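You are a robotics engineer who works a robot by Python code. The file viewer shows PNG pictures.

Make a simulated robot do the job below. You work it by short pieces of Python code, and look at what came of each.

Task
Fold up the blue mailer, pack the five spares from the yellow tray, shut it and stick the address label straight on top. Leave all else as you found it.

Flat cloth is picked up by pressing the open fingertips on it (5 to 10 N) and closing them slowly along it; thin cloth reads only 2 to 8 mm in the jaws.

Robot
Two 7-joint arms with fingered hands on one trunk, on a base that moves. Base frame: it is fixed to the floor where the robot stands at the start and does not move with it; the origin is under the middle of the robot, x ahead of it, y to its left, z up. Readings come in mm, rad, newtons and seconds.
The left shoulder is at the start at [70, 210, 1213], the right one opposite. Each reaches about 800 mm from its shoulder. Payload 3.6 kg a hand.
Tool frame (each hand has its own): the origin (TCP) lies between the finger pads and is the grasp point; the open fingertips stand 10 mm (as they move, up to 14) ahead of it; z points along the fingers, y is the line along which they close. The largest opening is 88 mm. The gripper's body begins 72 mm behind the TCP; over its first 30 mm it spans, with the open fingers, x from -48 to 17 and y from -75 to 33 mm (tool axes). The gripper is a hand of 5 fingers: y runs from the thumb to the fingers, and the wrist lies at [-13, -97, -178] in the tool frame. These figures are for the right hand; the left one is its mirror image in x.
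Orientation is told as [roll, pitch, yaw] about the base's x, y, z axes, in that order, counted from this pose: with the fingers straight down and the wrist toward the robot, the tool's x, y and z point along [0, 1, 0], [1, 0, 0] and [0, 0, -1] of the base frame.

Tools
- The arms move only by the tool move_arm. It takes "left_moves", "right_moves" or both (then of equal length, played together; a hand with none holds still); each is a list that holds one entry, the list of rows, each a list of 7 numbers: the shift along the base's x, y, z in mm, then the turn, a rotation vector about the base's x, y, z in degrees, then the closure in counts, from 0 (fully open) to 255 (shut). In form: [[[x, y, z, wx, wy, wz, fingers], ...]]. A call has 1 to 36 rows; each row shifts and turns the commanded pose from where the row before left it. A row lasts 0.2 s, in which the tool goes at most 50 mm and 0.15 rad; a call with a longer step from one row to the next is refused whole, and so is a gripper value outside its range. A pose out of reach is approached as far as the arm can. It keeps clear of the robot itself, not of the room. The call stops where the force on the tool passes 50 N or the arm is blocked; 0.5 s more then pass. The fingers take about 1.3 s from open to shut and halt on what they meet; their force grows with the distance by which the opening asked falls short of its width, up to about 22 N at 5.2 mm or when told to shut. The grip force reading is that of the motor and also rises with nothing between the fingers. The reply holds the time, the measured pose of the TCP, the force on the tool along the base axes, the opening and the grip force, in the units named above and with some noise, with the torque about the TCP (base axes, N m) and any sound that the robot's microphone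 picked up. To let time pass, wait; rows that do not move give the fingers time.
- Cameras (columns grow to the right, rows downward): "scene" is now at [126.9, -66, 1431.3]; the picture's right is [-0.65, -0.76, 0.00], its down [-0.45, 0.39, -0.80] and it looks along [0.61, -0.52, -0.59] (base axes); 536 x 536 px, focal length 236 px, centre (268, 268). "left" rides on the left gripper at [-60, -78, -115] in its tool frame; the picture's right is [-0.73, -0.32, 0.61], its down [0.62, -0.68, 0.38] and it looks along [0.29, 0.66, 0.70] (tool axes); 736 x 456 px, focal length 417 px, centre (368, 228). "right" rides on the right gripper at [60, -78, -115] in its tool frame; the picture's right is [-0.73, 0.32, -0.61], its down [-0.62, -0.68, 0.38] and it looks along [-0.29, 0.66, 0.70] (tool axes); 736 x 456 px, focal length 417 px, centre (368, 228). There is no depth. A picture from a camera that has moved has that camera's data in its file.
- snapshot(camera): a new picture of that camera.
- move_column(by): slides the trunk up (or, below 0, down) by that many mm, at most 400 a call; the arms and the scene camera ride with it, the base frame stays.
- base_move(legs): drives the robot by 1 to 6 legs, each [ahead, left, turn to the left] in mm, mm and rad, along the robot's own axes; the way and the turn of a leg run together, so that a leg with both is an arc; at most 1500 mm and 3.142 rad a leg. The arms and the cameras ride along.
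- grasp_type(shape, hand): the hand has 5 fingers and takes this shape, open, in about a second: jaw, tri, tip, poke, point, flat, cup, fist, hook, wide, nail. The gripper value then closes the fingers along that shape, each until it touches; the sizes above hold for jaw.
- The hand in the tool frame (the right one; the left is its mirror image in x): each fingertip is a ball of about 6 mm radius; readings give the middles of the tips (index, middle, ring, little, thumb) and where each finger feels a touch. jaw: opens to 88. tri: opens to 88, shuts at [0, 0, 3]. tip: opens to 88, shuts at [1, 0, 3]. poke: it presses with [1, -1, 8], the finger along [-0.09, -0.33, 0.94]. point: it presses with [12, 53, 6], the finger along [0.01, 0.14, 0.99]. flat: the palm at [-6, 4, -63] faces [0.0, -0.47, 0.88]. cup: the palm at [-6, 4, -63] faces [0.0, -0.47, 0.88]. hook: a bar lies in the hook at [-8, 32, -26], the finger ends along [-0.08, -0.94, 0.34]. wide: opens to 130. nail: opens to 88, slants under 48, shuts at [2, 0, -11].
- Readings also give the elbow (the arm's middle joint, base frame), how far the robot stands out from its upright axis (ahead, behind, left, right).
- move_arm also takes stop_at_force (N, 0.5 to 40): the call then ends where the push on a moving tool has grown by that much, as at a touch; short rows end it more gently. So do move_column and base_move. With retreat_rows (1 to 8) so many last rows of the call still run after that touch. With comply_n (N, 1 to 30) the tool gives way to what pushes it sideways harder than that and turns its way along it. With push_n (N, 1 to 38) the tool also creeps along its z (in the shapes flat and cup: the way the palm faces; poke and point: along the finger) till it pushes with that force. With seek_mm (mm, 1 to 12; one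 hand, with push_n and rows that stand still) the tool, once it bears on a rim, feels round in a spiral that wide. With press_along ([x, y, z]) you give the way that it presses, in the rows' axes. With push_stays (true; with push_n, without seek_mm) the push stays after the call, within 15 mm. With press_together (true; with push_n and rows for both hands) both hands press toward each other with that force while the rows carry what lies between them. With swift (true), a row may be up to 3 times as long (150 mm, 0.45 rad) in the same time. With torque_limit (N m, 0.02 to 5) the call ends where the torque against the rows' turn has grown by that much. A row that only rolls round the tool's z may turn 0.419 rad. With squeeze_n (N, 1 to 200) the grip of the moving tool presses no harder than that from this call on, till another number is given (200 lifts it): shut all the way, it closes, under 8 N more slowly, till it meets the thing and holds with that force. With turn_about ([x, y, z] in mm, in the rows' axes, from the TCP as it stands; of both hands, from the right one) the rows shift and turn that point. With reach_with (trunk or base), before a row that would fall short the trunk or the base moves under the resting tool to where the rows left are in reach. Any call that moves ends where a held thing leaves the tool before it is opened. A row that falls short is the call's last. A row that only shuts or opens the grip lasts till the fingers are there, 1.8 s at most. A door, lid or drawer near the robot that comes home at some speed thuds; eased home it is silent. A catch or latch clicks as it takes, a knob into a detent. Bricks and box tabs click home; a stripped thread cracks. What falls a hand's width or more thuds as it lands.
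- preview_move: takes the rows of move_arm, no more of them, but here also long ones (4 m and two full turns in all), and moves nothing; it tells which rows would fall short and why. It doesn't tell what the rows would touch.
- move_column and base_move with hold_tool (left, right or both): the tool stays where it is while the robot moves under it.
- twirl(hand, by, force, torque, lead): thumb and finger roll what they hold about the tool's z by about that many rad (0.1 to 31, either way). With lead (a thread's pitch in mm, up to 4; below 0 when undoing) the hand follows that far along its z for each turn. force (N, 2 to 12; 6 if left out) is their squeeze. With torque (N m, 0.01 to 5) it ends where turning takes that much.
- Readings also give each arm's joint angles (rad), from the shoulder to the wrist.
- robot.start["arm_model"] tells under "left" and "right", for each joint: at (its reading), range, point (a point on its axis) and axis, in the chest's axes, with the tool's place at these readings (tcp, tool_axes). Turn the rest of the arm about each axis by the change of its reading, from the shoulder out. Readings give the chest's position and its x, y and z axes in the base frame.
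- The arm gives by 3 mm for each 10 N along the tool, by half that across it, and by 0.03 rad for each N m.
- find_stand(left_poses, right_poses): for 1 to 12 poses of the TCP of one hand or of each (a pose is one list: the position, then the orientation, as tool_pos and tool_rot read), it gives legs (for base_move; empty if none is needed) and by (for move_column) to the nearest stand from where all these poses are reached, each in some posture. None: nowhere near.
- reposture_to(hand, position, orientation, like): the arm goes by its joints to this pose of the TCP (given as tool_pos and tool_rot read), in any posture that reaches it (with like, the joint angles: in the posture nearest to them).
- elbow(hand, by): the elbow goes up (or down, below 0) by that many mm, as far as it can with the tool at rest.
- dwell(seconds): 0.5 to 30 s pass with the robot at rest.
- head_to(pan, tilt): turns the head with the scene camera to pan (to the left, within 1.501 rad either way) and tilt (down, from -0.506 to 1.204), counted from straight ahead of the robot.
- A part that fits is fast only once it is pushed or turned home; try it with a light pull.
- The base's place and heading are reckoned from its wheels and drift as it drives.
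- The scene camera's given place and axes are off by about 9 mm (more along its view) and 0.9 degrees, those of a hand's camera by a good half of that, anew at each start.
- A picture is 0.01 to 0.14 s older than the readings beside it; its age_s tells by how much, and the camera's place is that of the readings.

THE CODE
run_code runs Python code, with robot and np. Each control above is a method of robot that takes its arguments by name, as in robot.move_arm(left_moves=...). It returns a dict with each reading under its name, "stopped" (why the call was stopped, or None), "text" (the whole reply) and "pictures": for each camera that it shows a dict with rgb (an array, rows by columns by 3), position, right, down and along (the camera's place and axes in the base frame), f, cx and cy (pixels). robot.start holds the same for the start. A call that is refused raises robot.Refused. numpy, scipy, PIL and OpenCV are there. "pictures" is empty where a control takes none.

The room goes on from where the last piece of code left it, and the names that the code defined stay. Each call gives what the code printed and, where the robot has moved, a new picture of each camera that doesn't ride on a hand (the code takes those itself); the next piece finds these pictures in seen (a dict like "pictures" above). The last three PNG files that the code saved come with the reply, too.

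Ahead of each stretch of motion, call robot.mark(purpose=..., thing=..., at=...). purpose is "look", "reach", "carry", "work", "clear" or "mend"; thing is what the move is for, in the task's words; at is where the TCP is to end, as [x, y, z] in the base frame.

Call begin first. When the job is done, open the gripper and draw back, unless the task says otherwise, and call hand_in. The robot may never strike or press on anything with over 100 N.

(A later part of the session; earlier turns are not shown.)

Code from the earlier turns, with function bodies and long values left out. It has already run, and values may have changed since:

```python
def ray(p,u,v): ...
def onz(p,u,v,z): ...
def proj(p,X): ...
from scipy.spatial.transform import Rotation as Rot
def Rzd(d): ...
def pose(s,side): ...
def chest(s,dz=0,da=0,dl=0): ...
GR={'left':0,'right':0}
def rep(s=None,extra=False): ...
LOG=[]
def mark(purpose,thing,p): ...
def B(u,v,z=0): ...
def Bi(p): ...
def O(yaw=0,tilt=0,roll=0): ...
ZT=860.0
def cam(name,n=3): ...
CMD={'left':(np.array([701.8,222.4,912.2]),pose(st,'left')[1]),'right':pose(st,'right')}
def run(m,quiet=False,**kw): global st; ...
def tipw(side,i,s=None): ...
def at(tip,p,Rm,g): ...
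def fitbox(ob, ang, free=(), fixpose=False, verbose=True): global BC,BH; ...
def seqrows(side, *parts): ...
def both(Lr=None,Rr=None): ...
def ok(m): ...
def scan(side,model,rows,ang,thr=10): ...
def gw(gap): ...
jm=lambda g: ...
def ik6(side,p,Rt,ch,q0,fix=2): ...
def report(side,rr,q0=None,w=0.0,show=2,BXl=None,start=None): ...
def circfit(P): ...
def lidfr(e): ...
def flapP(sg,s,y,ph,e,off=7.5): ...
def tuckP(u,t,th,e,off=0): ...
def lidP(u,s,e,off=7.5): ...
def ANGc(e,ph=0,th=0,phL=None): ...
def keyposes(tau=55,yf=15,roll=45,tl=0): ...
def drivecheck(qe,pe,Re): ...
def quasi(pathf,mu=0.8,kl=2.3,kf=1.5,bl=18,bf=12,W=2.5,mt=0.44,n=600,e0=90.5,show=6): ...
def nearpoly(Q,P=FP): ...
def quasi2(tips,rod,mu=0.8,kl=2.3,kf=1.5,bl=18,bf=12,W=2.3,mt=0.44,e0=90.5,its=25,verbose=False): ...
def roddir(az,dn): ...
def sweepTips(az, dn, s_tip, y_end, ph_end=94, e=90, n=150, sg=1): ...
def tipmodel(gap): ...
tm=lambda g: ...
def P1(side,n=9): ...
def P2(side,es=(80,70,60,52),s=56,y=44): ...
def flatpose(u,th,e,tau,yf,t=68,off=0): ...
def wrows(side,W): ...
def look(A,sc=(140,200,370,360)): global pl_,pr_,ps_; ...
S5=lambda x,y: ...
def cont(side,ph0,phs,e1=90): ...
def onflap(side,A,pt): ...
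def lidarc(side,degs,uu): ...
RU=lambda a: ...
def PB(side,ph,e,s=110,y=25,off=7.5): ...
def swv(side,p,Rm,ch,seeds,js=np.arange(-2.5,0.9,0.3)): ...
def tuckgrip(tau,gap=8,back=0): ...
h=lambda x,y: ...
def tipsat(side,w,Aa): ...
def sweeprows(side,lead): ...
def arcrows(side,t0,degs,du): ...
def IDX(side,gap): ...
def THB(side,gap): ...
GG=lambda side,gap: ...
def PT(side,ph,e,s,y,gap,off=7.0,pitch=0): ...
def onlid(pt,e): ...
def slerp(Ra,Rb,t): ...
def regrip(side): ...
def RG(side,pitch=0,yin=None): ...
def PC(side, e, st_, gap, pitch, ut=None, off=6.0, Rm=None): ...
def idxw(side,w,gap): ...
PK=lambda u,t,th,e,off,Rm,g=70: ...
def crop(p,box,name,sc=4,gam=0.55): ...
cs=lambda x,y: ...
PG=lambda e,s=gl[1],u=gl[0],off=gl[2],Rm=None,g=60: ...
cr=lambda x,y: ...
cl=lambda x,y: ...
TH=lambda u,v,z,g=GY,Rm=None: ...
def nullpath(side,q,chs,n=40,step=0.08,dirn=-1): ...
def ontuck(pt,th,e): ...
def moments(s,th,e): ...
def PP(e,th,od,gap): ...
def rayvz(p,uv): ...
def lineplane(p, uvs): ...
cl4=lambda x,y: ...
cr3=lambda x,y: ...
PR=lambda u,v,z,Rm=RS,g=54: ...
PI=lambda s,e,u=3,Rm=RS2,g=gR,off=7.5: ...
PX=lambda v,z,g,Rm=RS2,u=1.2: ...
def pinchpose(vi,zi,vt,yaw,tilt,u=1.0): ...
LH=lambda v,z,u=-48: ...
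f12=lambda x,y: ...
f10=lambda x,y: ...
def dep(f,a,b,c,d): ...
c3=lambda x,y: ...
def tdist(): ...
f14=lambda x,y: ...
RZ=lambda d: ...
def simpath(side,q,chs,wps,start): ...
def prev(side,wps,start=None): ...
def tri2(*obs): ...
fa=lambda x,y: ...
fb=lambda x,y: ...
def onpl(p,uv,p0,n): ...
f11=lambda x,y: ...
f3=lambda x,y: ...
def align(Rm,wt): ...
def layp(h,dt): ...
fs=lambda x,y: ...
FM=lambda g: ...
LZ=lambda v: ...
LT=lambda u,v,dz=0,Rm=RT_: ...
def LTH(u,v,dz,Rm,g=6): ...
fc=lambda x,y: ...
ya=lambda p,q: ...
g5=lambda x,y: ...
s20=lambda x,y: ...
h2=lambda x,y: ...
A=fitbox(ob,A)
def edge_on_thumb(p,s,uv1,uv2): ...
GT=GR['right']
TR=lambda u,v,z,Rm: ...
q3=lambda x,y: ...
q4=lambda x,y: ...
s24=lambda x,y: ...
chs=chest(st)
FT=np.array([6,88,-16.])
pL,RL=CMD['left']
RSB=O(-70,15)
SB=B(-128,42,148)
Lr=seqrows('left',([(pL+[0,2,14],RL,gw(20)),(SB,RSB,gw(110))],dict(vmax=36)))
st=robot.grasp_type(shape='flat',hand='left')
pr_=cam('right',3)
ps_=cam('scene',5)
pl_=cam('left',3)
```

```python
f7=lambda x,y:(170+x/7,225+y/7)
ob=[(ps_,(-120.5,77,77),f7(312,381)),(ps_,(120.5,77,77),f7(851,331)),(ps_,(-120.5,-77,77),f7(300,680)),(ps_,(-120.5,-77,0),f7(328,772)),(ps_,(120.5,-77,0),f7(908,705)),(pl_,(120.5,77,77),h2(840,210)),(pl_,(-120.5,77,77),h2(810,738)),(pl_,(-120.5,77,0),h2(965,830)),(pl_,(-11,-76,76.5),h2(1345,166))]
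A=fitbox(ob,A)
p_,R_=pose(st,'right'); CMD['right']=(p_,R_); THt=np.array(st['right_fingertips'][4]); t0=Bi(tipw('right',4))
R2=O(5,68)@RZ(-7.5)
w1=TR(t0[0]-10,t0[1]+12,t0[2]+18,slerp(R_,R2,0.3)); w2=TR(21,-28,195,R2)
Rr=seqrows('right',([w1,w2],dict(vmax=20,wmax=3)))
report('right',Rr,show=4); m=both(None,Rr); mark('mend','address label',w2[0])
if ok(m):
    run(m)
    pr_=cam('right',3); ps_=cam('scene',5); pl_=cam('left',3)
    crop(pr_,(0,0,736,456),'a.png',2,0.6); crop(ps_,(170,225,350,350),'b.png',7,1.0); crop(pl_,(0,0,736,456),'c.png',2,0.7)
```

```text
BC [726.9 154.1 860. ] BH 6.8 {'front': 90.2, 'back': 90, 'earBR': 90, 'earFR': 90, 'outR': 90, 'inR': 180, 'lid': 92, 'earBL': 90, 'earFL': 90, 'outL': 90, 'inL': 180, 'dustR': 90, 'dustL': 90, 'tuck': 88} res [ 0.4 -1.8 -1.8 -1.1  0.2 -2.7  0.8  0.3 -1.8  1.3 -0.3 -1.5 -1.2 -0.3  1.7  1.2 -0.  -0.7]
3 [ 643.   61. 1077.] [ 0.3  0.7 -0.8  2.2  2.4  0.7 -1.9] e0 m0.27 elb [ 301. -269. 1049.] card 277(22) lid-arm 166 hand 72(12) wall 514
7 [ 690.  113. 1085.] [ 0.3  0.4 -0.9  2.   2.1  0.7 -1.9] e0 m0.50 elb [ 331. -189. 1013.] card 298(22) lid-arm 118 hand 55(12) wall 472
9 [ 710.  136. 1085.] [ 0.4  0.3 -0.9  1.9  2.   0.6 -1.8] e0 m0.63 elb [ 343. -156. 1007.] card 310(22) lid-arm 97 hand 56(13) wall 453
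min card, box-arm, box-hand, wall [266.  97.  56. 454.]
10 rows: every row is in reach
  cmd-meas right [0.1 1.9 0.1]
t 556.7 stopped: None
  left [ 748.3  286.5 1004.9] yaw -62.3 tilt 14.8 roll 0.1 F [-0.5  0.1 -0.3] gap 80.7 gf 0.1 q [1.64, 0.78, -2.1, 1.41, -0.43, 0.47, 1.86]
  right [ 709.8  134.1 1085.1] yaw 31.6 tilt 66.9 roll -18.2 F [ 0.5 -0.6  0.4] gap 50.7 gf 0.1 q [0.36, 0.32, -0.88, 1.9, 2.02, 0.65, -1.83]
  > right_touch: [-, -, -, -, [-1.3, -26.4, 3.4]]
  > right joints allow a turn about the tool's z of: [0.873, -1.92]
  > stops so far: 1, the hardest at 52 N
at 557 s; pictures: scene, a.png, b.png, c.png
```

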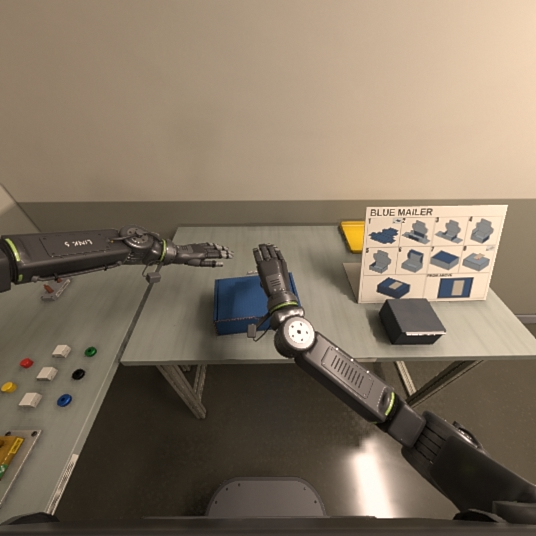

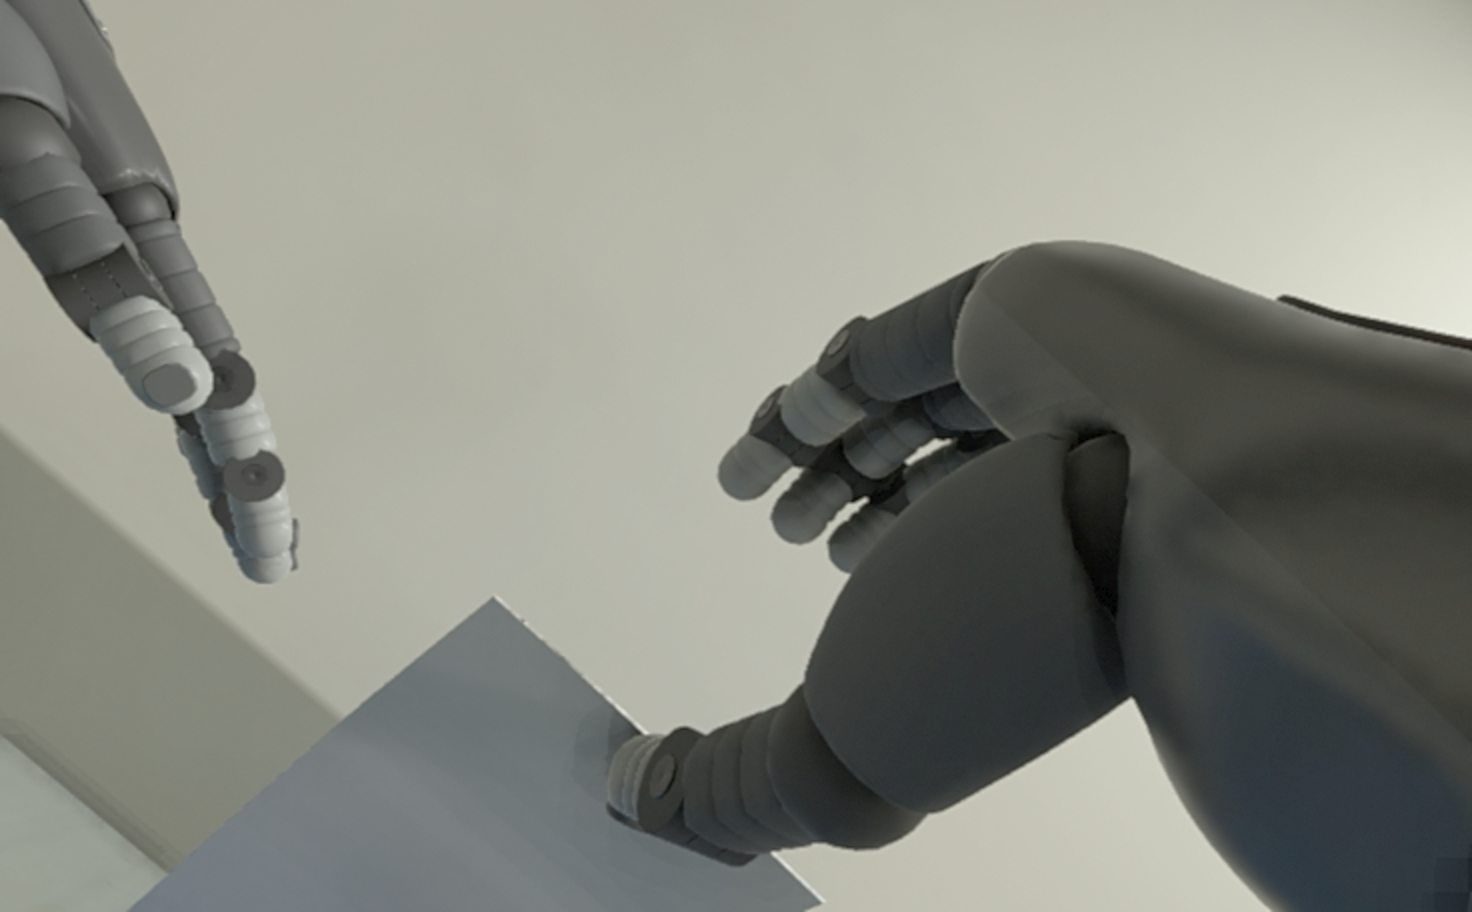

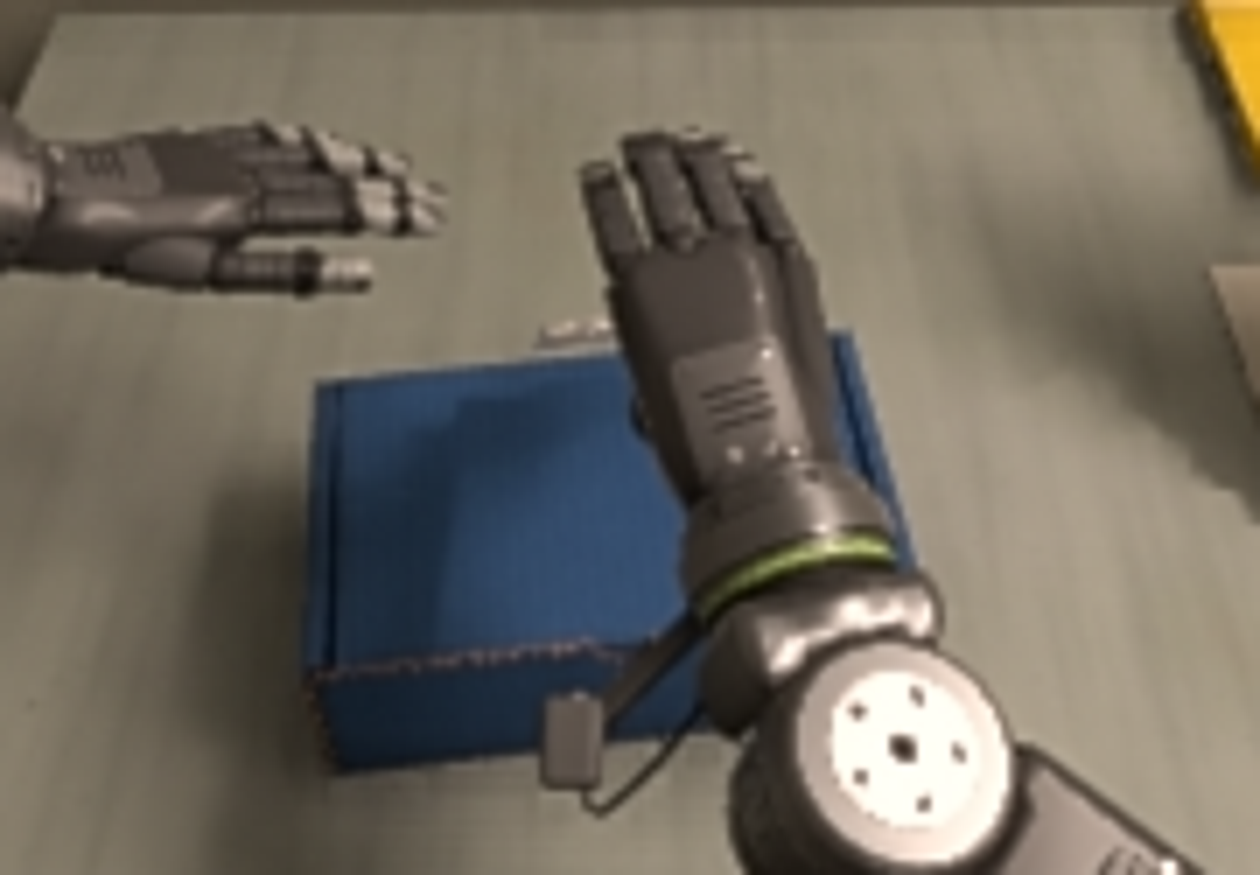

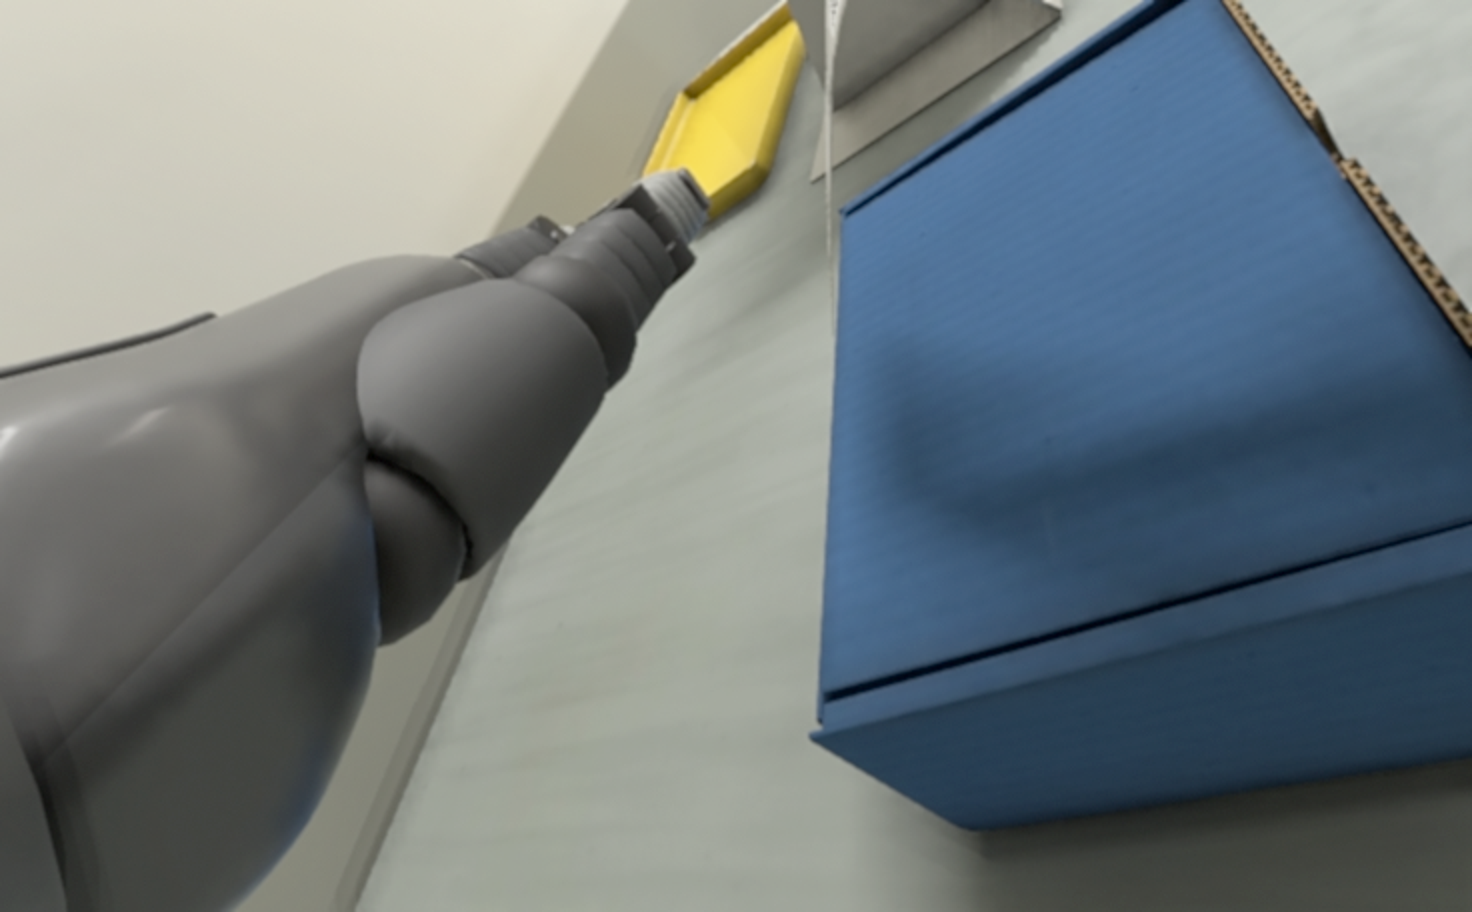

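```python
crop(pl_,(385,0,445,190),'c.png',7,1.0); crop(ps_,(238,262,272,284),'b.png',30,1.0)
z,t,NLt,NRt=edge_on_thumb(pr_,st,h2(494,597),h2(823,902)); print(z,t,NLt,NRt)
p_,R_=pose(st,'right'); NL=p_+R_@NLt; NR=p_+R_@NRt; print(Bi(NL),Bi(NR),Bi(tipw('right',4)))
o,d=ray(pl_,*h2(836,338)); d/=np.linalg.norm(d)
for s_ in [170,180,190,200,210,220,230]:
    X=o+d*s_; print(s_,np.round(Bi(X),1),'chord %.0f'%np.linalg.norm(X-NL),np.round(proj(pr_,X)*2),np.round((proj(ps_,X)-[238,262])*30))
```

```text
9.990635974605098 [ -1.3 -26.4   3.4] [ 35.2 -18.9  13.7] [-38.9 -34.2   6.2]
[-14.8 -18.2 198.3] [ 61.1 -20.4 196.1] [ 22.5 -27.4 194.1]
170 [-79.5  15.6 149.3] chord 88 [-24. 574.] [-380.  409.]
180 [-71.9  19.8 144.3] chord 87 [ -3. 627.] [-291.  406.]
190 [-64.3  24.  139.2] chord 88 [ 17. 678.] [-203.  404.]
200 [-56.8  28.1 134.2] chord 90 [ 36. 728.] [-118.  401.]
210 [-49.2  32.3 129.2] chord 92 [ 55. 775.] [-34. 398.]
220 [-41.6  36.5 124.2] chord 96 [ 73. 821.] [ 48. 396.]
230 [-34.   40.7 119.1] chord 101 [ 91. 865.] [129. 393.]
at 557 s; pictures: c.png, b.png
```

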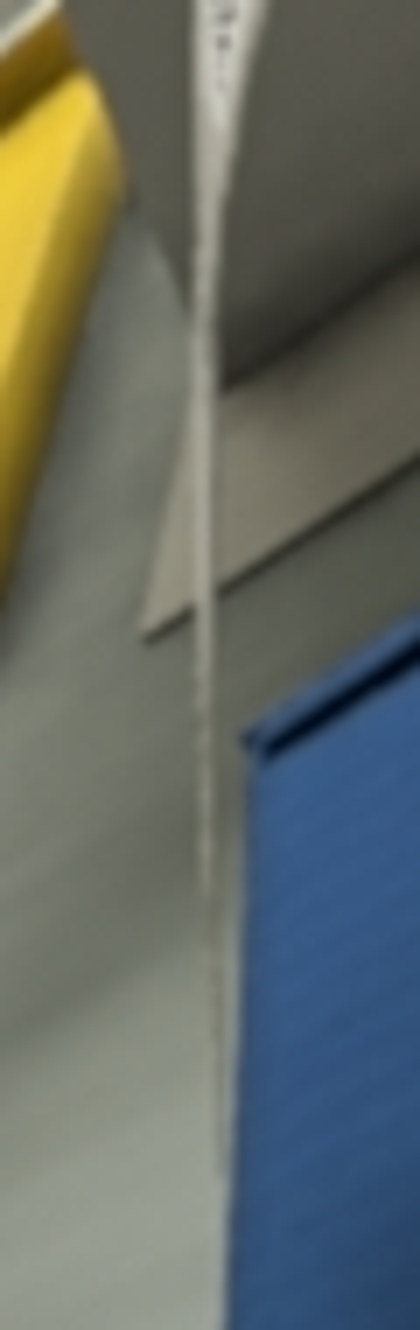

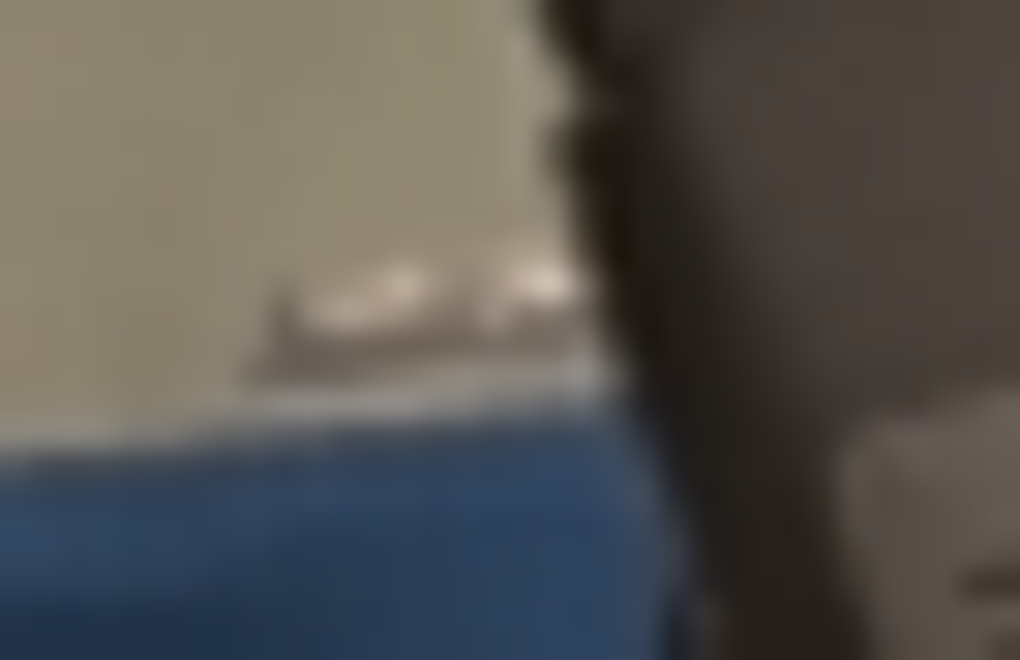

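```python
CMD['right']=(p_,R_); THt=np.array([0.3,-31,2.3])
R3=Rot.from_rotvec([0,0,np.radians(-2)]).as_matrix()@R_
W=[TR(22,v,z,R3) for v,z in [(-19.5,166),(-34.3,145),(-47.3,125),(-55,105),(-58,92)]]
Rr=seqrows('right',(W[:1],dict(n=4)),(W[1:],dict(n=11)))
scan('right',jm,Rr,A,thr=8); report('right',Rr,show=5)
m=both(None,Rr); mark('mend','address label',W[-1][0])
if ok(m):
    run(m); print(Bi(tipw('right',4)))
    pr_=cam('right',3); ps_=cam('scene',5); pl_=cam('left',3)
    crop(pr_,(100,200,500,456),'a.png',3,0.6); crop(ps_,(200,250,320,350),'b.png',10,1.0); crop(pl_,(380,0,736,400),'c.png',3,0.8)
```

```text
4 [ 716.  135. 1052.] [ 0.3  0.3 -0.9  1.8  1.8  0.6 -1.7] e0 m0.69 elb [ 337. -148. 1000.] card 300(22) lid-arm 75 hand 23(13) wall 448
9 [ 692.  132. 1016.] [ 0.3  0.3 -0.9  1.8  1.7  0.7 -1.5] e0 m0.71 elb [ 315. -155.  994.] card 299(22) lid-arm 87 hand 3(12) wall 472
14 [680. 131. 981.] [ 0.2  0.3 -1.   1.7  1.5  0.7 -1.4] e0 m0.68 elb [ 308. -157.  992.] card 295(22) lid-arm 82 hand -2(12) wall 483
min card, box-arm, box-hand, wall [296.  75.  -2. 446.]
15 rows: every row is in reach
  cmd-meas right [ 0.1  0.9 -0.5]
t 560.3 stopped: None
  left [ 748.3  286.7 1004.8] yaw -62.3 tilt 14.8 roll 0.1 F [0.7 0.4 0.3] gap 80.7 gf 0.0 q [1.64, 0.78, -2.1, 1.4, -0.42, 0.47, 1.86]
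  right [680.3 129.8 981.9] yaw 29.0 tilt 66.9 roll -17.5 F [-0.5  0.3 -1.3] gap 50.2 gf 0.1 q [0.23, 0.32, -0.96, 1.68, 1.53, 0.73, -1.37]
  > right_touch: [-, -, -, -, [0.7, -26.6, 4.4]]
  > right joints allow a turn about the tool's z of: [1.222, -1.571]
  > stops so far: 1, the hardest at 52 N
[ 22.9 -57.4  90.9]
at 560 s; pictures: scene, a.png, b.png, c.png
```

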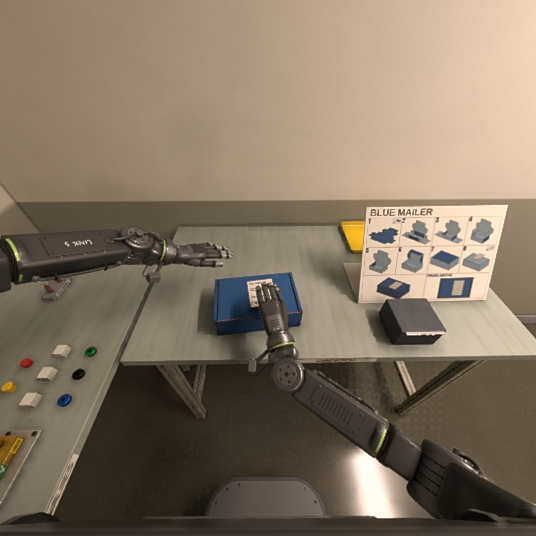

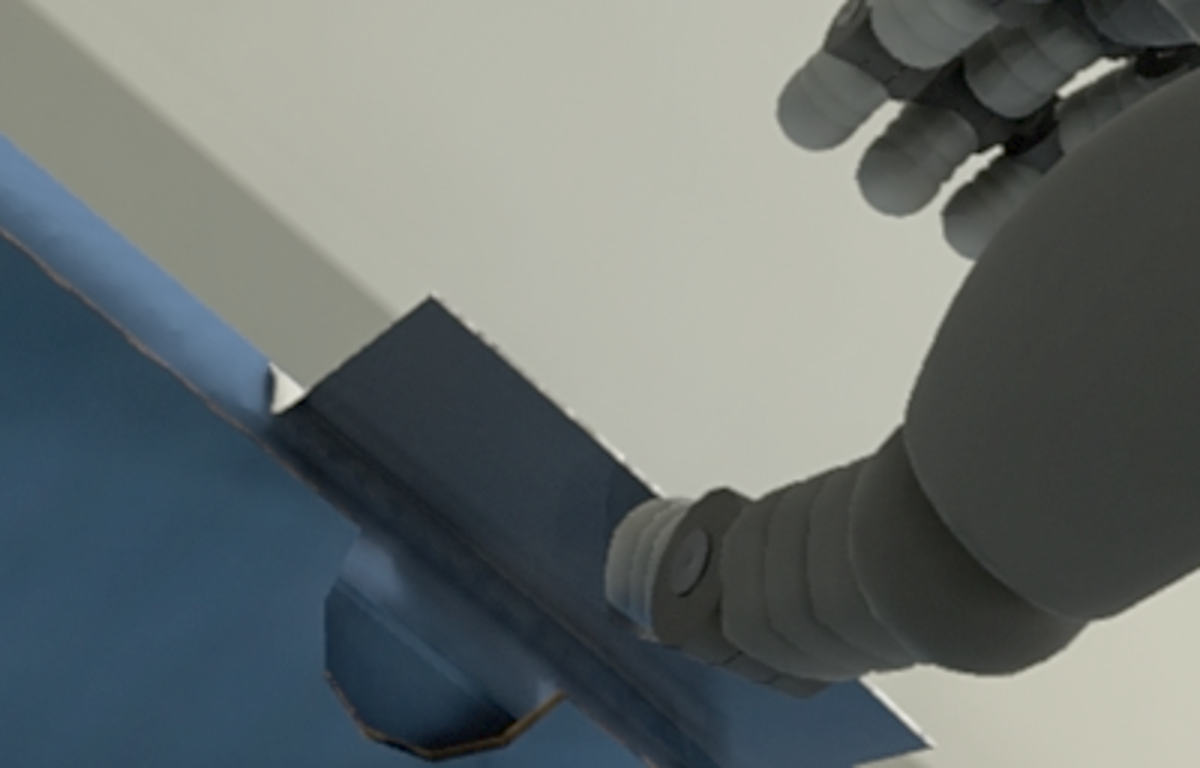

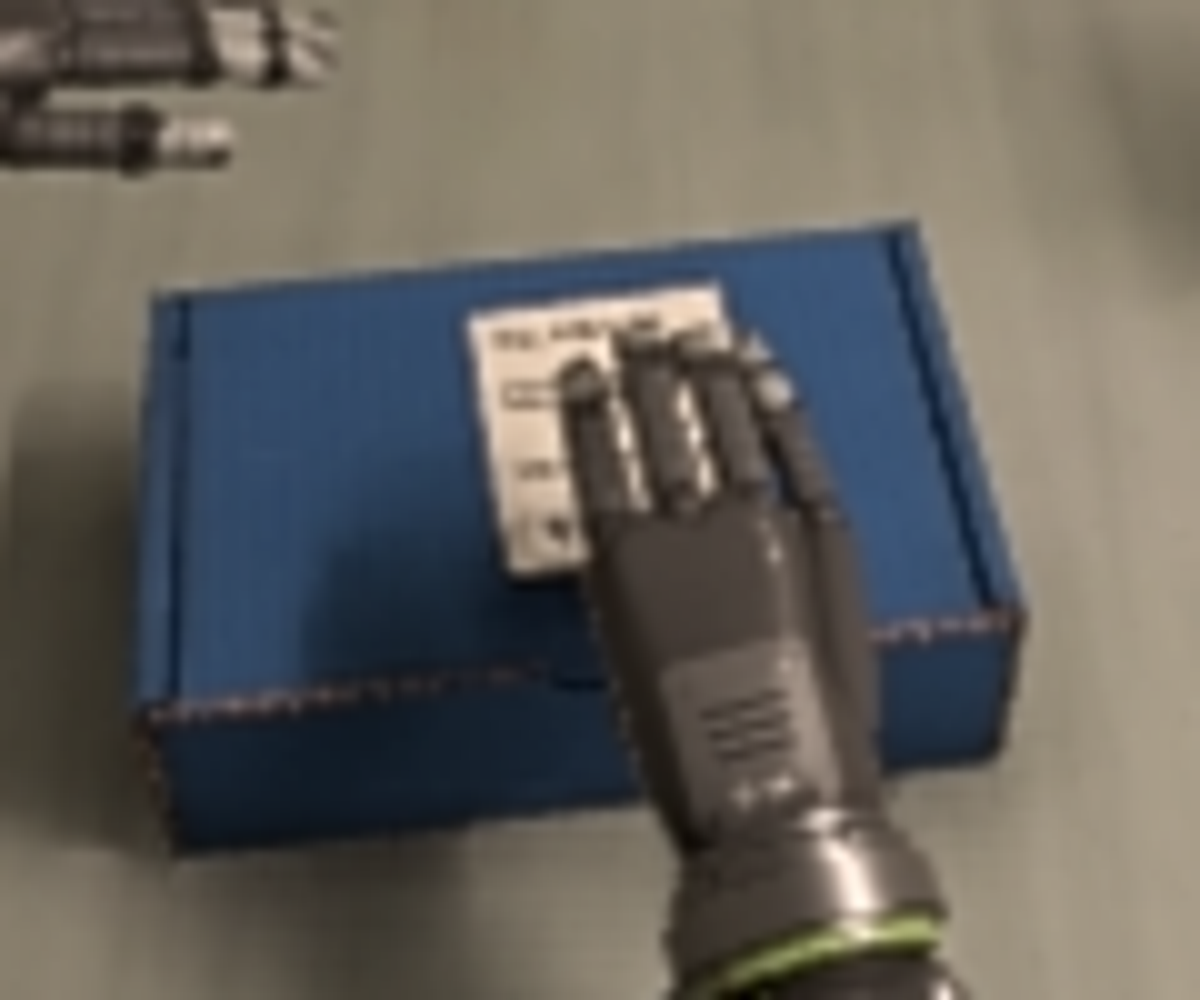

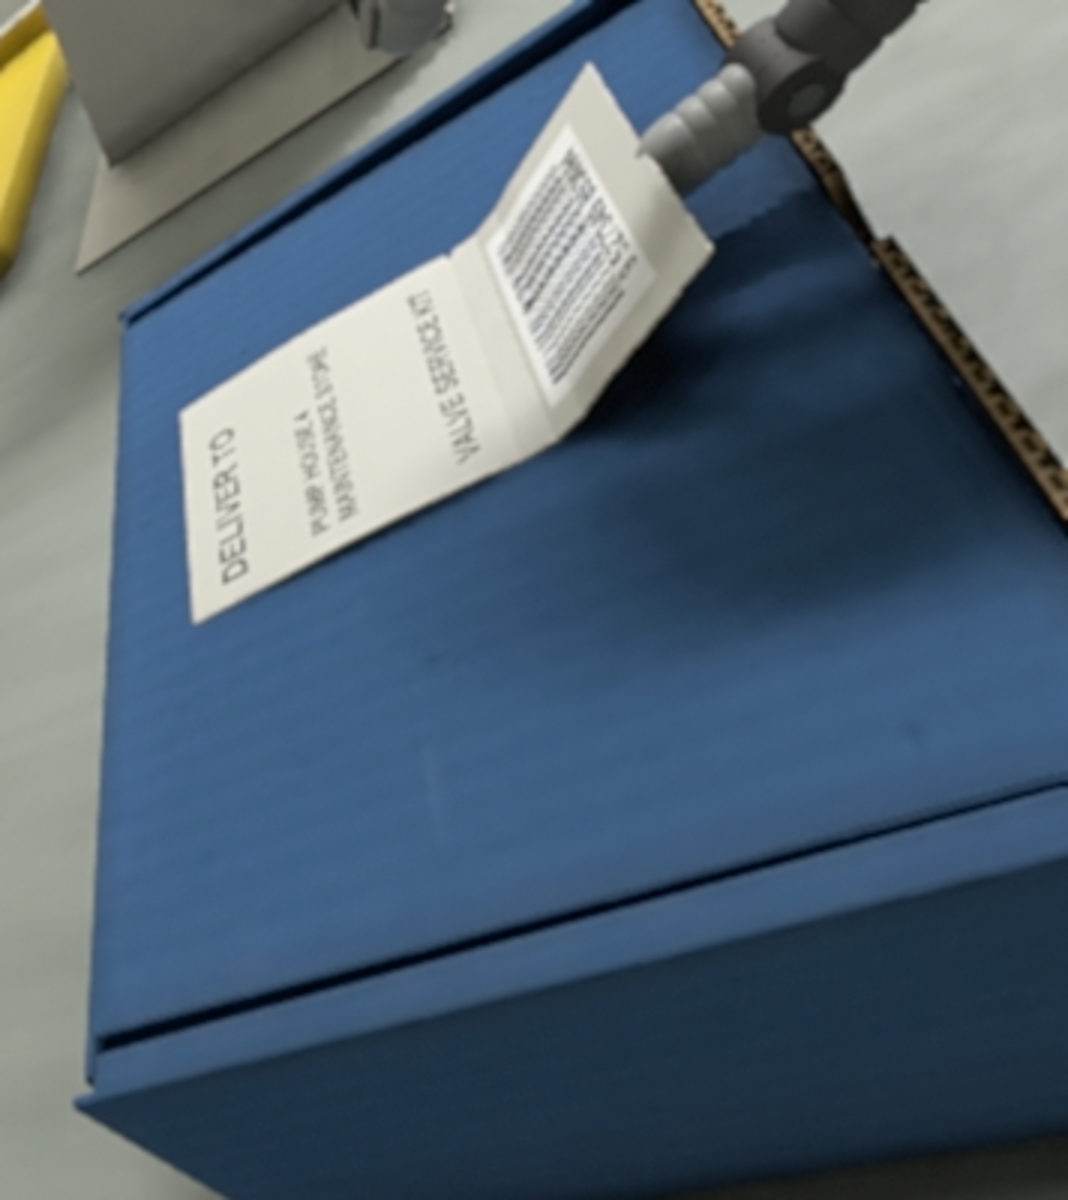

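```python
def lidpt(p,uv,dz=0.3):
    X=onz(p,*uv,ZT+76)
    for i in range(3): X=onz(p,*uv,ZT+LZ(Bi(X)[1])+dz)
    return Bi(X)
P=[lidpt(pl_,f3(*x)) for x in [(194,624),(179,413),(560,438),(450,254),(530,455)]]; print(np.round(P,1))
Q=[Bi(onz(pl_,*f3(*x),ZT+77.3)) for x in [(122,330),(88,1075),(100,1045),(1068,778)]]; print(np.round(Q,1))
print('far edge',ya(P[0],P[1]),'left',ya(P[4],P[0])-90,'right',ya(P[3],P[1])-90,'lid back',ya(Q[1],Q[0]))
L2=[lidpt(pl_,f3(*x),0) for x in [(102,1042),(1068,776)]]; print(L2,'lid left edge',ya(L2[1],L2[0])-90)
NL,r=tri2((pr_,q3(432,294),1),(pl_,f3(714,246),1)); NR,r2=tri2((pr_,q3(934,746),1),(pl_,f3(588,61),1)); print(Bi(NL),r,Bi(NR),r2,ya(Bi(NL),Bi(NR)),ya(Bi(NL),P[0])-90,ya(Bi(NR),P[1])-90)
print(Bi(tipw('right',4)))
```

```text
[[-23.8  52.5  76.8]
 [ 51.5  56.5  77. ]
 [-18.7 -23.6  74.3]
 [ 53.7 -13.7  74.6]
 [-19.5 -18.2  74.5]]
[[ 106.3   76.1   77.3]
 [-118.1   74.2   77.3]
 [-113.2   71.9   77.3]
 [-112.5  -62.6   77.3]]
far edge 2.997520988308182 left 3.4777102616093885 right 1.7865404054280418 lid back 0.48708958250859846
[array([-112.6,   71.6,   77.2]), array([-109.5,  -62.9,   72.7])] lid left edge 1.340980026152863
[-15.7 -56.5  93.1] [0.2, 0.2] [ 60.6 -52.3  92.3] [0.0, 0.0] 3.0892321450499547 4.231874772896177 4.802492472811238
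[ 22.9 -57.4  90.9]
at 560 s; pictures: none, as the robot has not moved
```

```python
p_,R_=pose(st,'right'); CMD['right']=(p_,R_); c=B(17,22,77); Rz=Rzd(-2.8)
w=(c+Rz@(p_-c),Rz@R_,GT); print(Bi(w[0])-Bi(p_))
Rr=seqrows('right',([w],dict(n=3,ease=False)),2)
mark('mend','address label',w[0])
run(both(None,Rr),stop_at_force=5); print(Bi(tipw('right',4)))
pr_=cam('right',3); pl_=cam('left',3)
crop(pr_,(100,200,500,456),'a.png',3,0.6); crop(pl_,(400,0,660,230),'c.png',5,0.8)
```

```text
[-3.5  0.   0. ]
  cmd-meas right [-0.8 -2.8  0.5]
t 561.8 stopped: None
  left [ 748.5  286.5 1004.8] yaw -62.3 tilt 14.8 roll 0.1 F [0.2 0.4 0.7] gap 80.7 gf 0.1 q [1.64, 0.78, -2.1, 1.41, -0.43, 0.47, 1.86]
  right [680.7 136.  981.4] yaw 26.4 tilt 66.7 roll -18.0 F [ 0.6 -1.2  0.4] gap 49.3 gf 0.1 q [0.22, 0.27, -0.95, 1.67, 1.53, 0.77, -1.43]
  > left_mean force: [-0.08, -0.13, 0.01]
  > right_mean force: [-0.06, -1.2, -0.63]
  > right_touch: [-, -, -, -, [-1.4, -27.1, 2.9]]
  > right joints allow a turn about the tool's z of: [1.047, -1.571]
  > stops so far: 1, the hardest at 52 N
[ 17.6 -57.2  91. ]
at 562 s; pictures: scene, a.png, c.png
```

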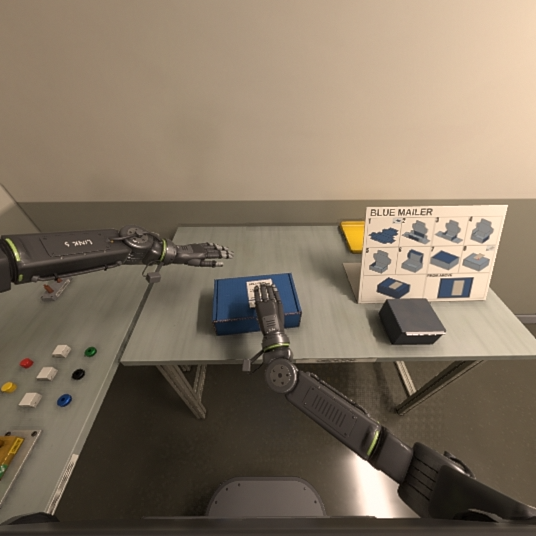

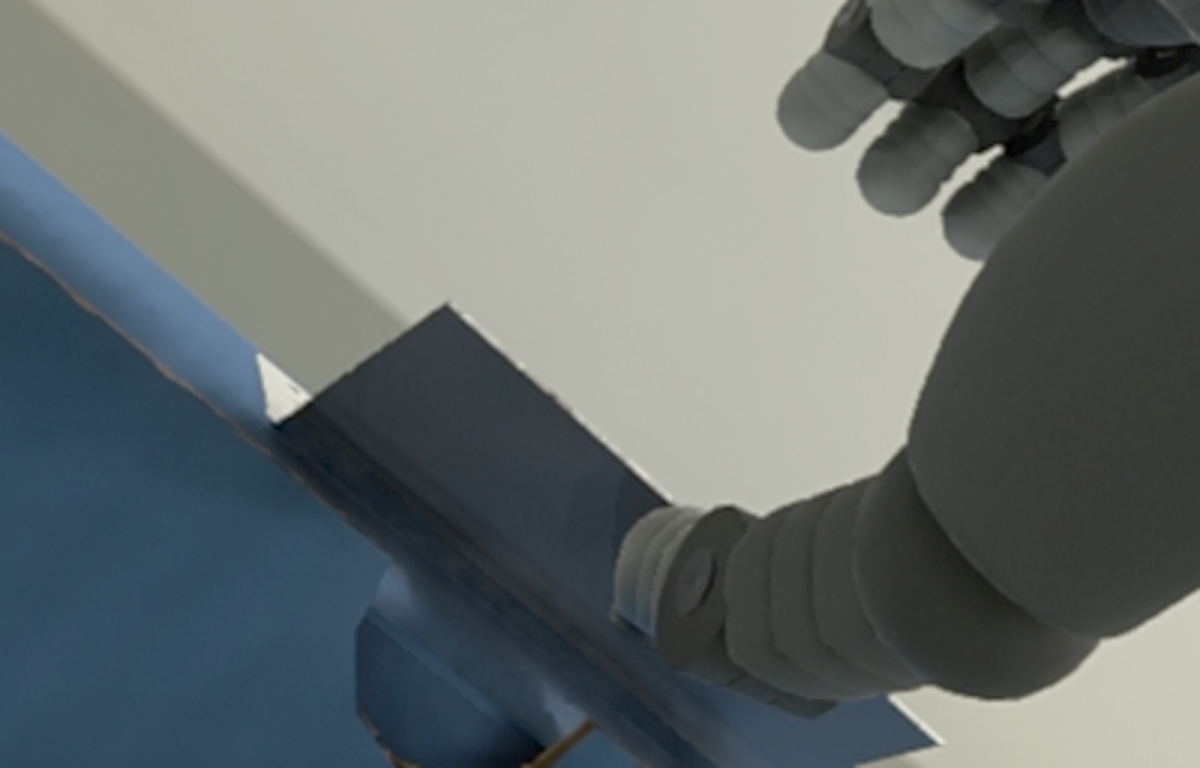

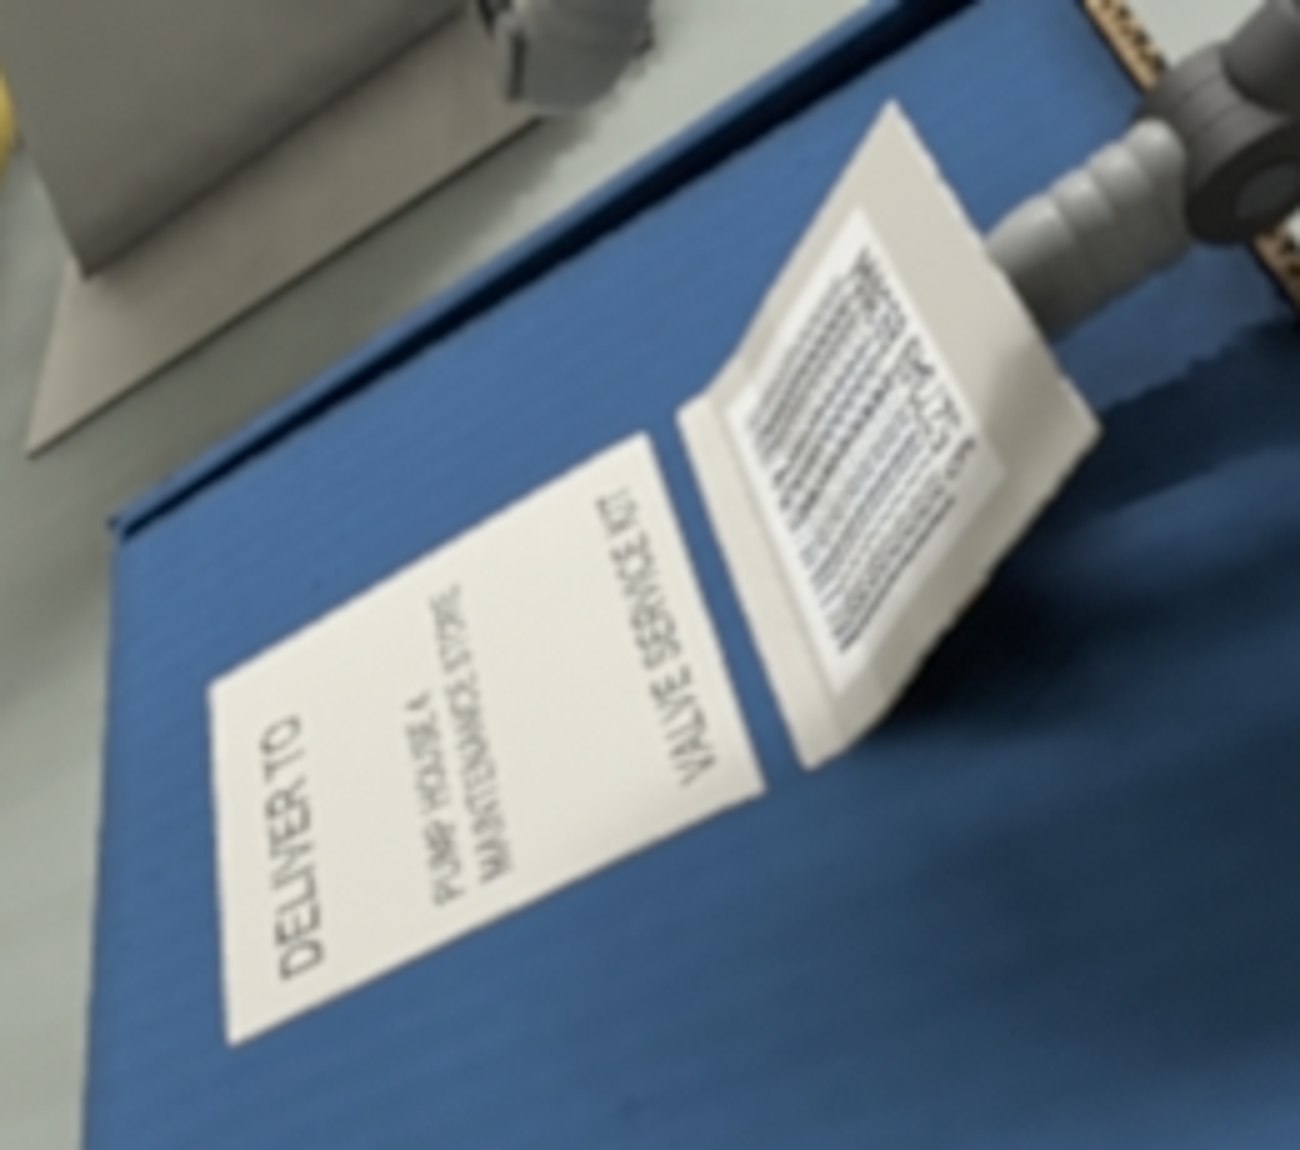

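```python
f5=lambda x,y:(400+x/5,y/5)
P=[lidpt(pl_,f5(*x)) for x in [(229,1047),(207,686),(767,791),(645,431),(808,772),(676,413)]]; print(np.round(P,1))
print('far edge',ya(P[0],P[1]),'band',ya(P[2],P[3]),ya(P[4],P[5]),'left',ya(P[2],P[0])-90,'right',ya(P[3],P[1])-90)
crop(pl_,(380,0,736,400),'c.png',3,0.8)
NL,r=tri2((pr_,q3(447,302),1),(pl_,f5(1103,430),1)); NR,r2=tri2((pr_,q3(944,743),1),(pl_,f5(892,97),1)); print(Bi(NL),r,Bi(NR),r2,ya(Bi(NL),Bi(NR)))
```

```text
[[-25.3  51.8  76.8]
 [ 51.   55.   76.9]
 [-23.1 -15.6  74.6]
 [ 52.8 -12.8  74.7]
 [-23.  -20.   74.4]
 [ 52.9 -17.   74.5]]
far edge 2.415245941811143 band 2.1365718912966156 2.2614872451417494 left 1.8413705742500923 right 1.5012325797402752
[-19.5 -56.6  94.2] [0.5, 0.5] [ 57.  -53.7  94.5] [0.6, 0.6] 2.150076137130441
at 562 s; pictures: c.png
```

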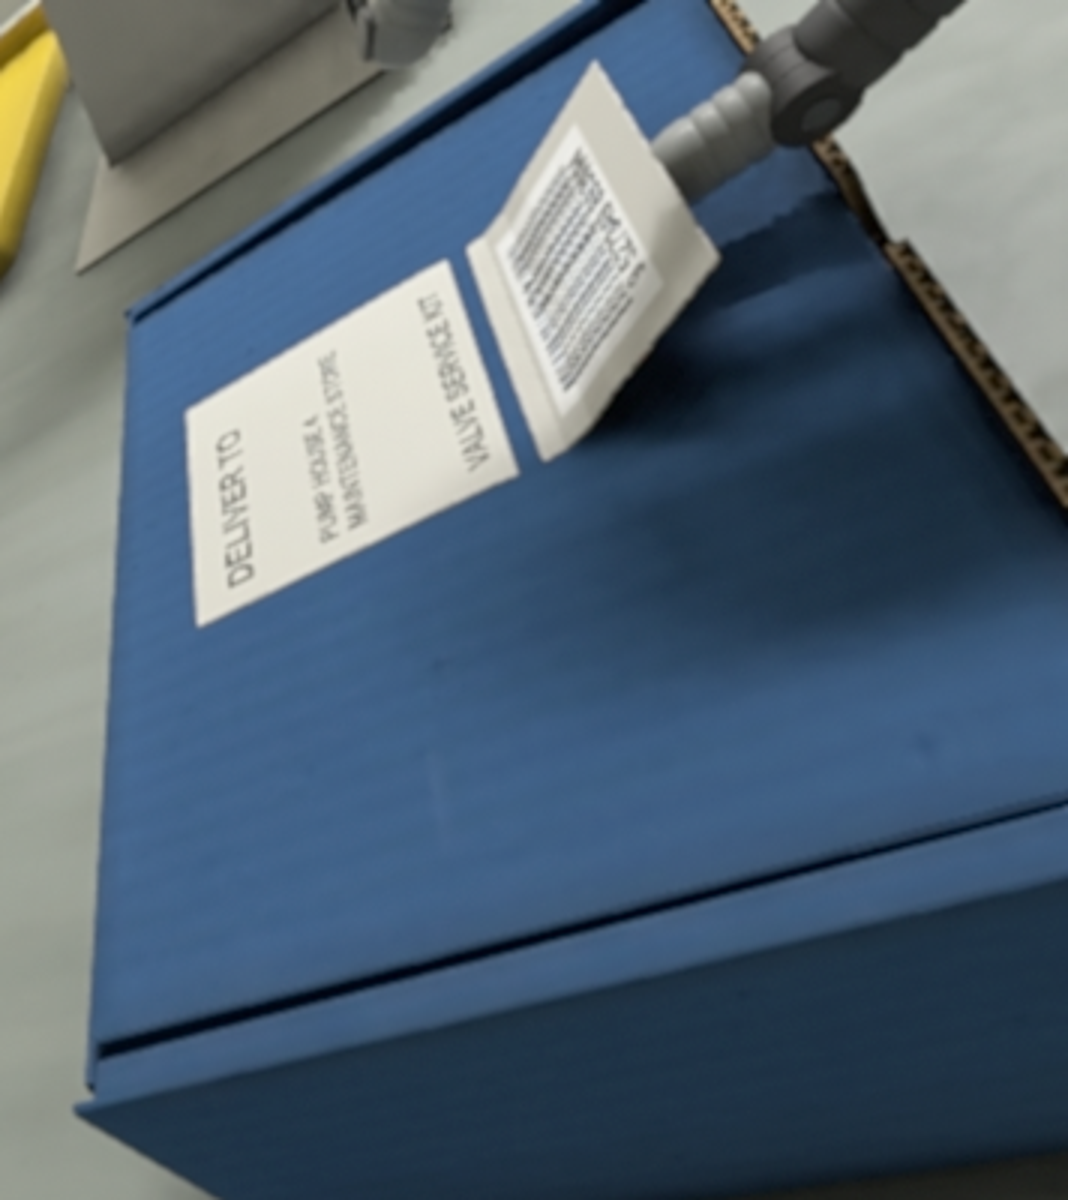

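```python
from scipy.ndimage import map_coordinates
def edgefit(p,a,b,ch=None,n=40,w=3.0,sign=0):
    im=p['rgb'].astype(float); im=im[...,0] if ch is None else im@np.array(ch)
    a=np.array(a,float); b=np.array(b,float); t=(b-a)/np.linalg.norm(b-a); nr=np.array([-t[1],t[0]]); out=[]
    s=np.arange(-w,w+.01,.1)
    for f in np.linspace(0.06,0.94,n):
        c=a+f*(b-a); pts=c[None]+s[:,None]*nr
        v=np.mean([map_coordinates(im,[(pts+k*t)[:,1]-.5,(pts+k*t)[:,0]-.5],order=1) for k in (-1,0,1)],0); g=np.gradient(v)
        g=np.abs(g) if sign==0 else np.clip(sign*g,0,None); g=np.clip(g-0.4*g.max(),0,None); out.append(c+nr*(g@s)/g.sum())
    return np.array(out)
def lineyaw(p,uv,zf):
    X=np.array([zf(p,x) for x in uv]); c=X.mean(0); d=np.linalg.svd(X[:,:2]-c[:2])[2][0]; a=np.degrees(np.arctan2(d[1],d[0])); return round((a+45)%90-45,2),np.round(c,1)
zl=lambda p,x:lidpt(p,x); zr=lambda p,x:Bi(onz(p,*x,ZT+77.3))
print('label far',lineyaw(pl_,edgefit(pl_,f3(197,628),f3(184,412)),zl))
print('label left',lineyaw(pl_,edgefit(pl_,f3(197,628),f3(520,475)),zl))
print('label right',lineyaw(pl_,edgefit(pl_,f3(184,412),f3(447,259)),zl))
print('lid back',lineyaw(pl_,edgefit(pl_,f3(129,330),f3(88,1070)),zr))
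print('lid left',lineyaw(pl_,edgefit(pl_,f3(102,1045),f3(1060,801),ch=[0,0,1],w=2,sign=-1),zl))
print('rim right outer',lineyaw(pl_,edgefit(pl_,f3(128,311),f3(572,3)),zr))
```

```text
label far (np.float64(1.94), array([10.3, 53.2, 76.8]))
label left (np.float64(2.33), array([-23.7,  16.4,  75.6]))
label right (np.float64(2.24), array([52.2, 19.7, 75.7]))
lid back (np.float64(-0.27), array([-27. ,  74.3,  77.3]))
lid left (np.float64(0.24), array([-112.4,   -4.6,   74.9]))
rim right outer (np.float64(3.35), array([113. ,   4.4,  77.3]))
at 562 s; pictures: none, as the robot has not moved
```

```python
ob=[(pl_,(120.5,77,77),f3(126,311)),(pl_,(-120.5,77,77),f3(73,1109)),(pl_,(-11,-76,76.5),f3(897,247))]
A=fitbox(ob,A)
P=[lidpt(pl_,f5(*x)) for x in [(229,1047),(207,686),(767,791),(645,431)]]; print(np.round(P,1))
FTS=np.array(st['left_fingertips']); print(FTS)
def FLAT(u,v,dz,Rm): return at(FTS[1],B(u,v,LZ(v)+6.5+dz),Rm,0)
for roll in [-6,0,6]:
    Rm=O(-85,13,roll); w=FLAT(17,14,0,Rm); T_=np.array([Bi(w[0]+Rm@x) for x in FTS]); print(roll,np.round(T_).tolist(),np.round(T_[:,2]-LZ(T_[:,1])-6.5,1),'cam',np.round(Bi(w[0]+Rm@[-60,-78,-115])))
```

```text
BC [725.6 157.5 860. ] BH 6.3 {'front': 90.2, 'back': 90, 'earBR': 90, 'earFR': 90, 'outR': 90, 'inR': 180, 'lid': 92, 'earBL': 90, 'earFL': 90, 'outL': 90, 'inL': 180, 'dustR': 90, 'dustL': 90, 'tuck': 88} res [ 0.3 -1.4  0.4  0.5 -0.5  0. ]
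[[-22.2  52.5  76.8]
 [ 54.   56.4  77. ]
 [-19.4 -14.9  74.6]
 [ 56.4 -11.4  74.7]]
[[ -9.8  81.4 -21.5]
 [  8.3  87.4 -13.9]
 [ 28.2  82.8 -20.2]
 [ 46.   62.7 -30.9]
 [-34.2  48.3 -39.7]]
-6 [[11.0, -4.0, 90.0], [17.0, 14.0, 82.0], [10.0, 34.0, 85.0], [-13.0, 51.0, 89.0], [-24.0, -29.0, 102.0]] [ 8.4  0.   2.4  5.9 22. ] cam [-163.  -59.  149.]
0 [[11.0, -5.0, 88.0], [17.0, 14.0, 82.0], [9.0, 33.0, 87.0], [-14.0, 49.0, 93.0], [-23.0, -32.0, 98.0]] [ 6.7  0.   4.5  9.8 17.9] cam [-160.  -70.  143.]
6 [[12.0, -5.0, 86.0], [17.0, 14.0, 82.0], [9.0, 33.0, 89.0], [-15.0, 47.0, 97.0], [-22.0, -35.0, 94.0]] [ 4.8  0.   6.5 13.7 13.5] cam [-158.  -80.  136.]
at 562 s; pictures: none, as the robot has not moved
```

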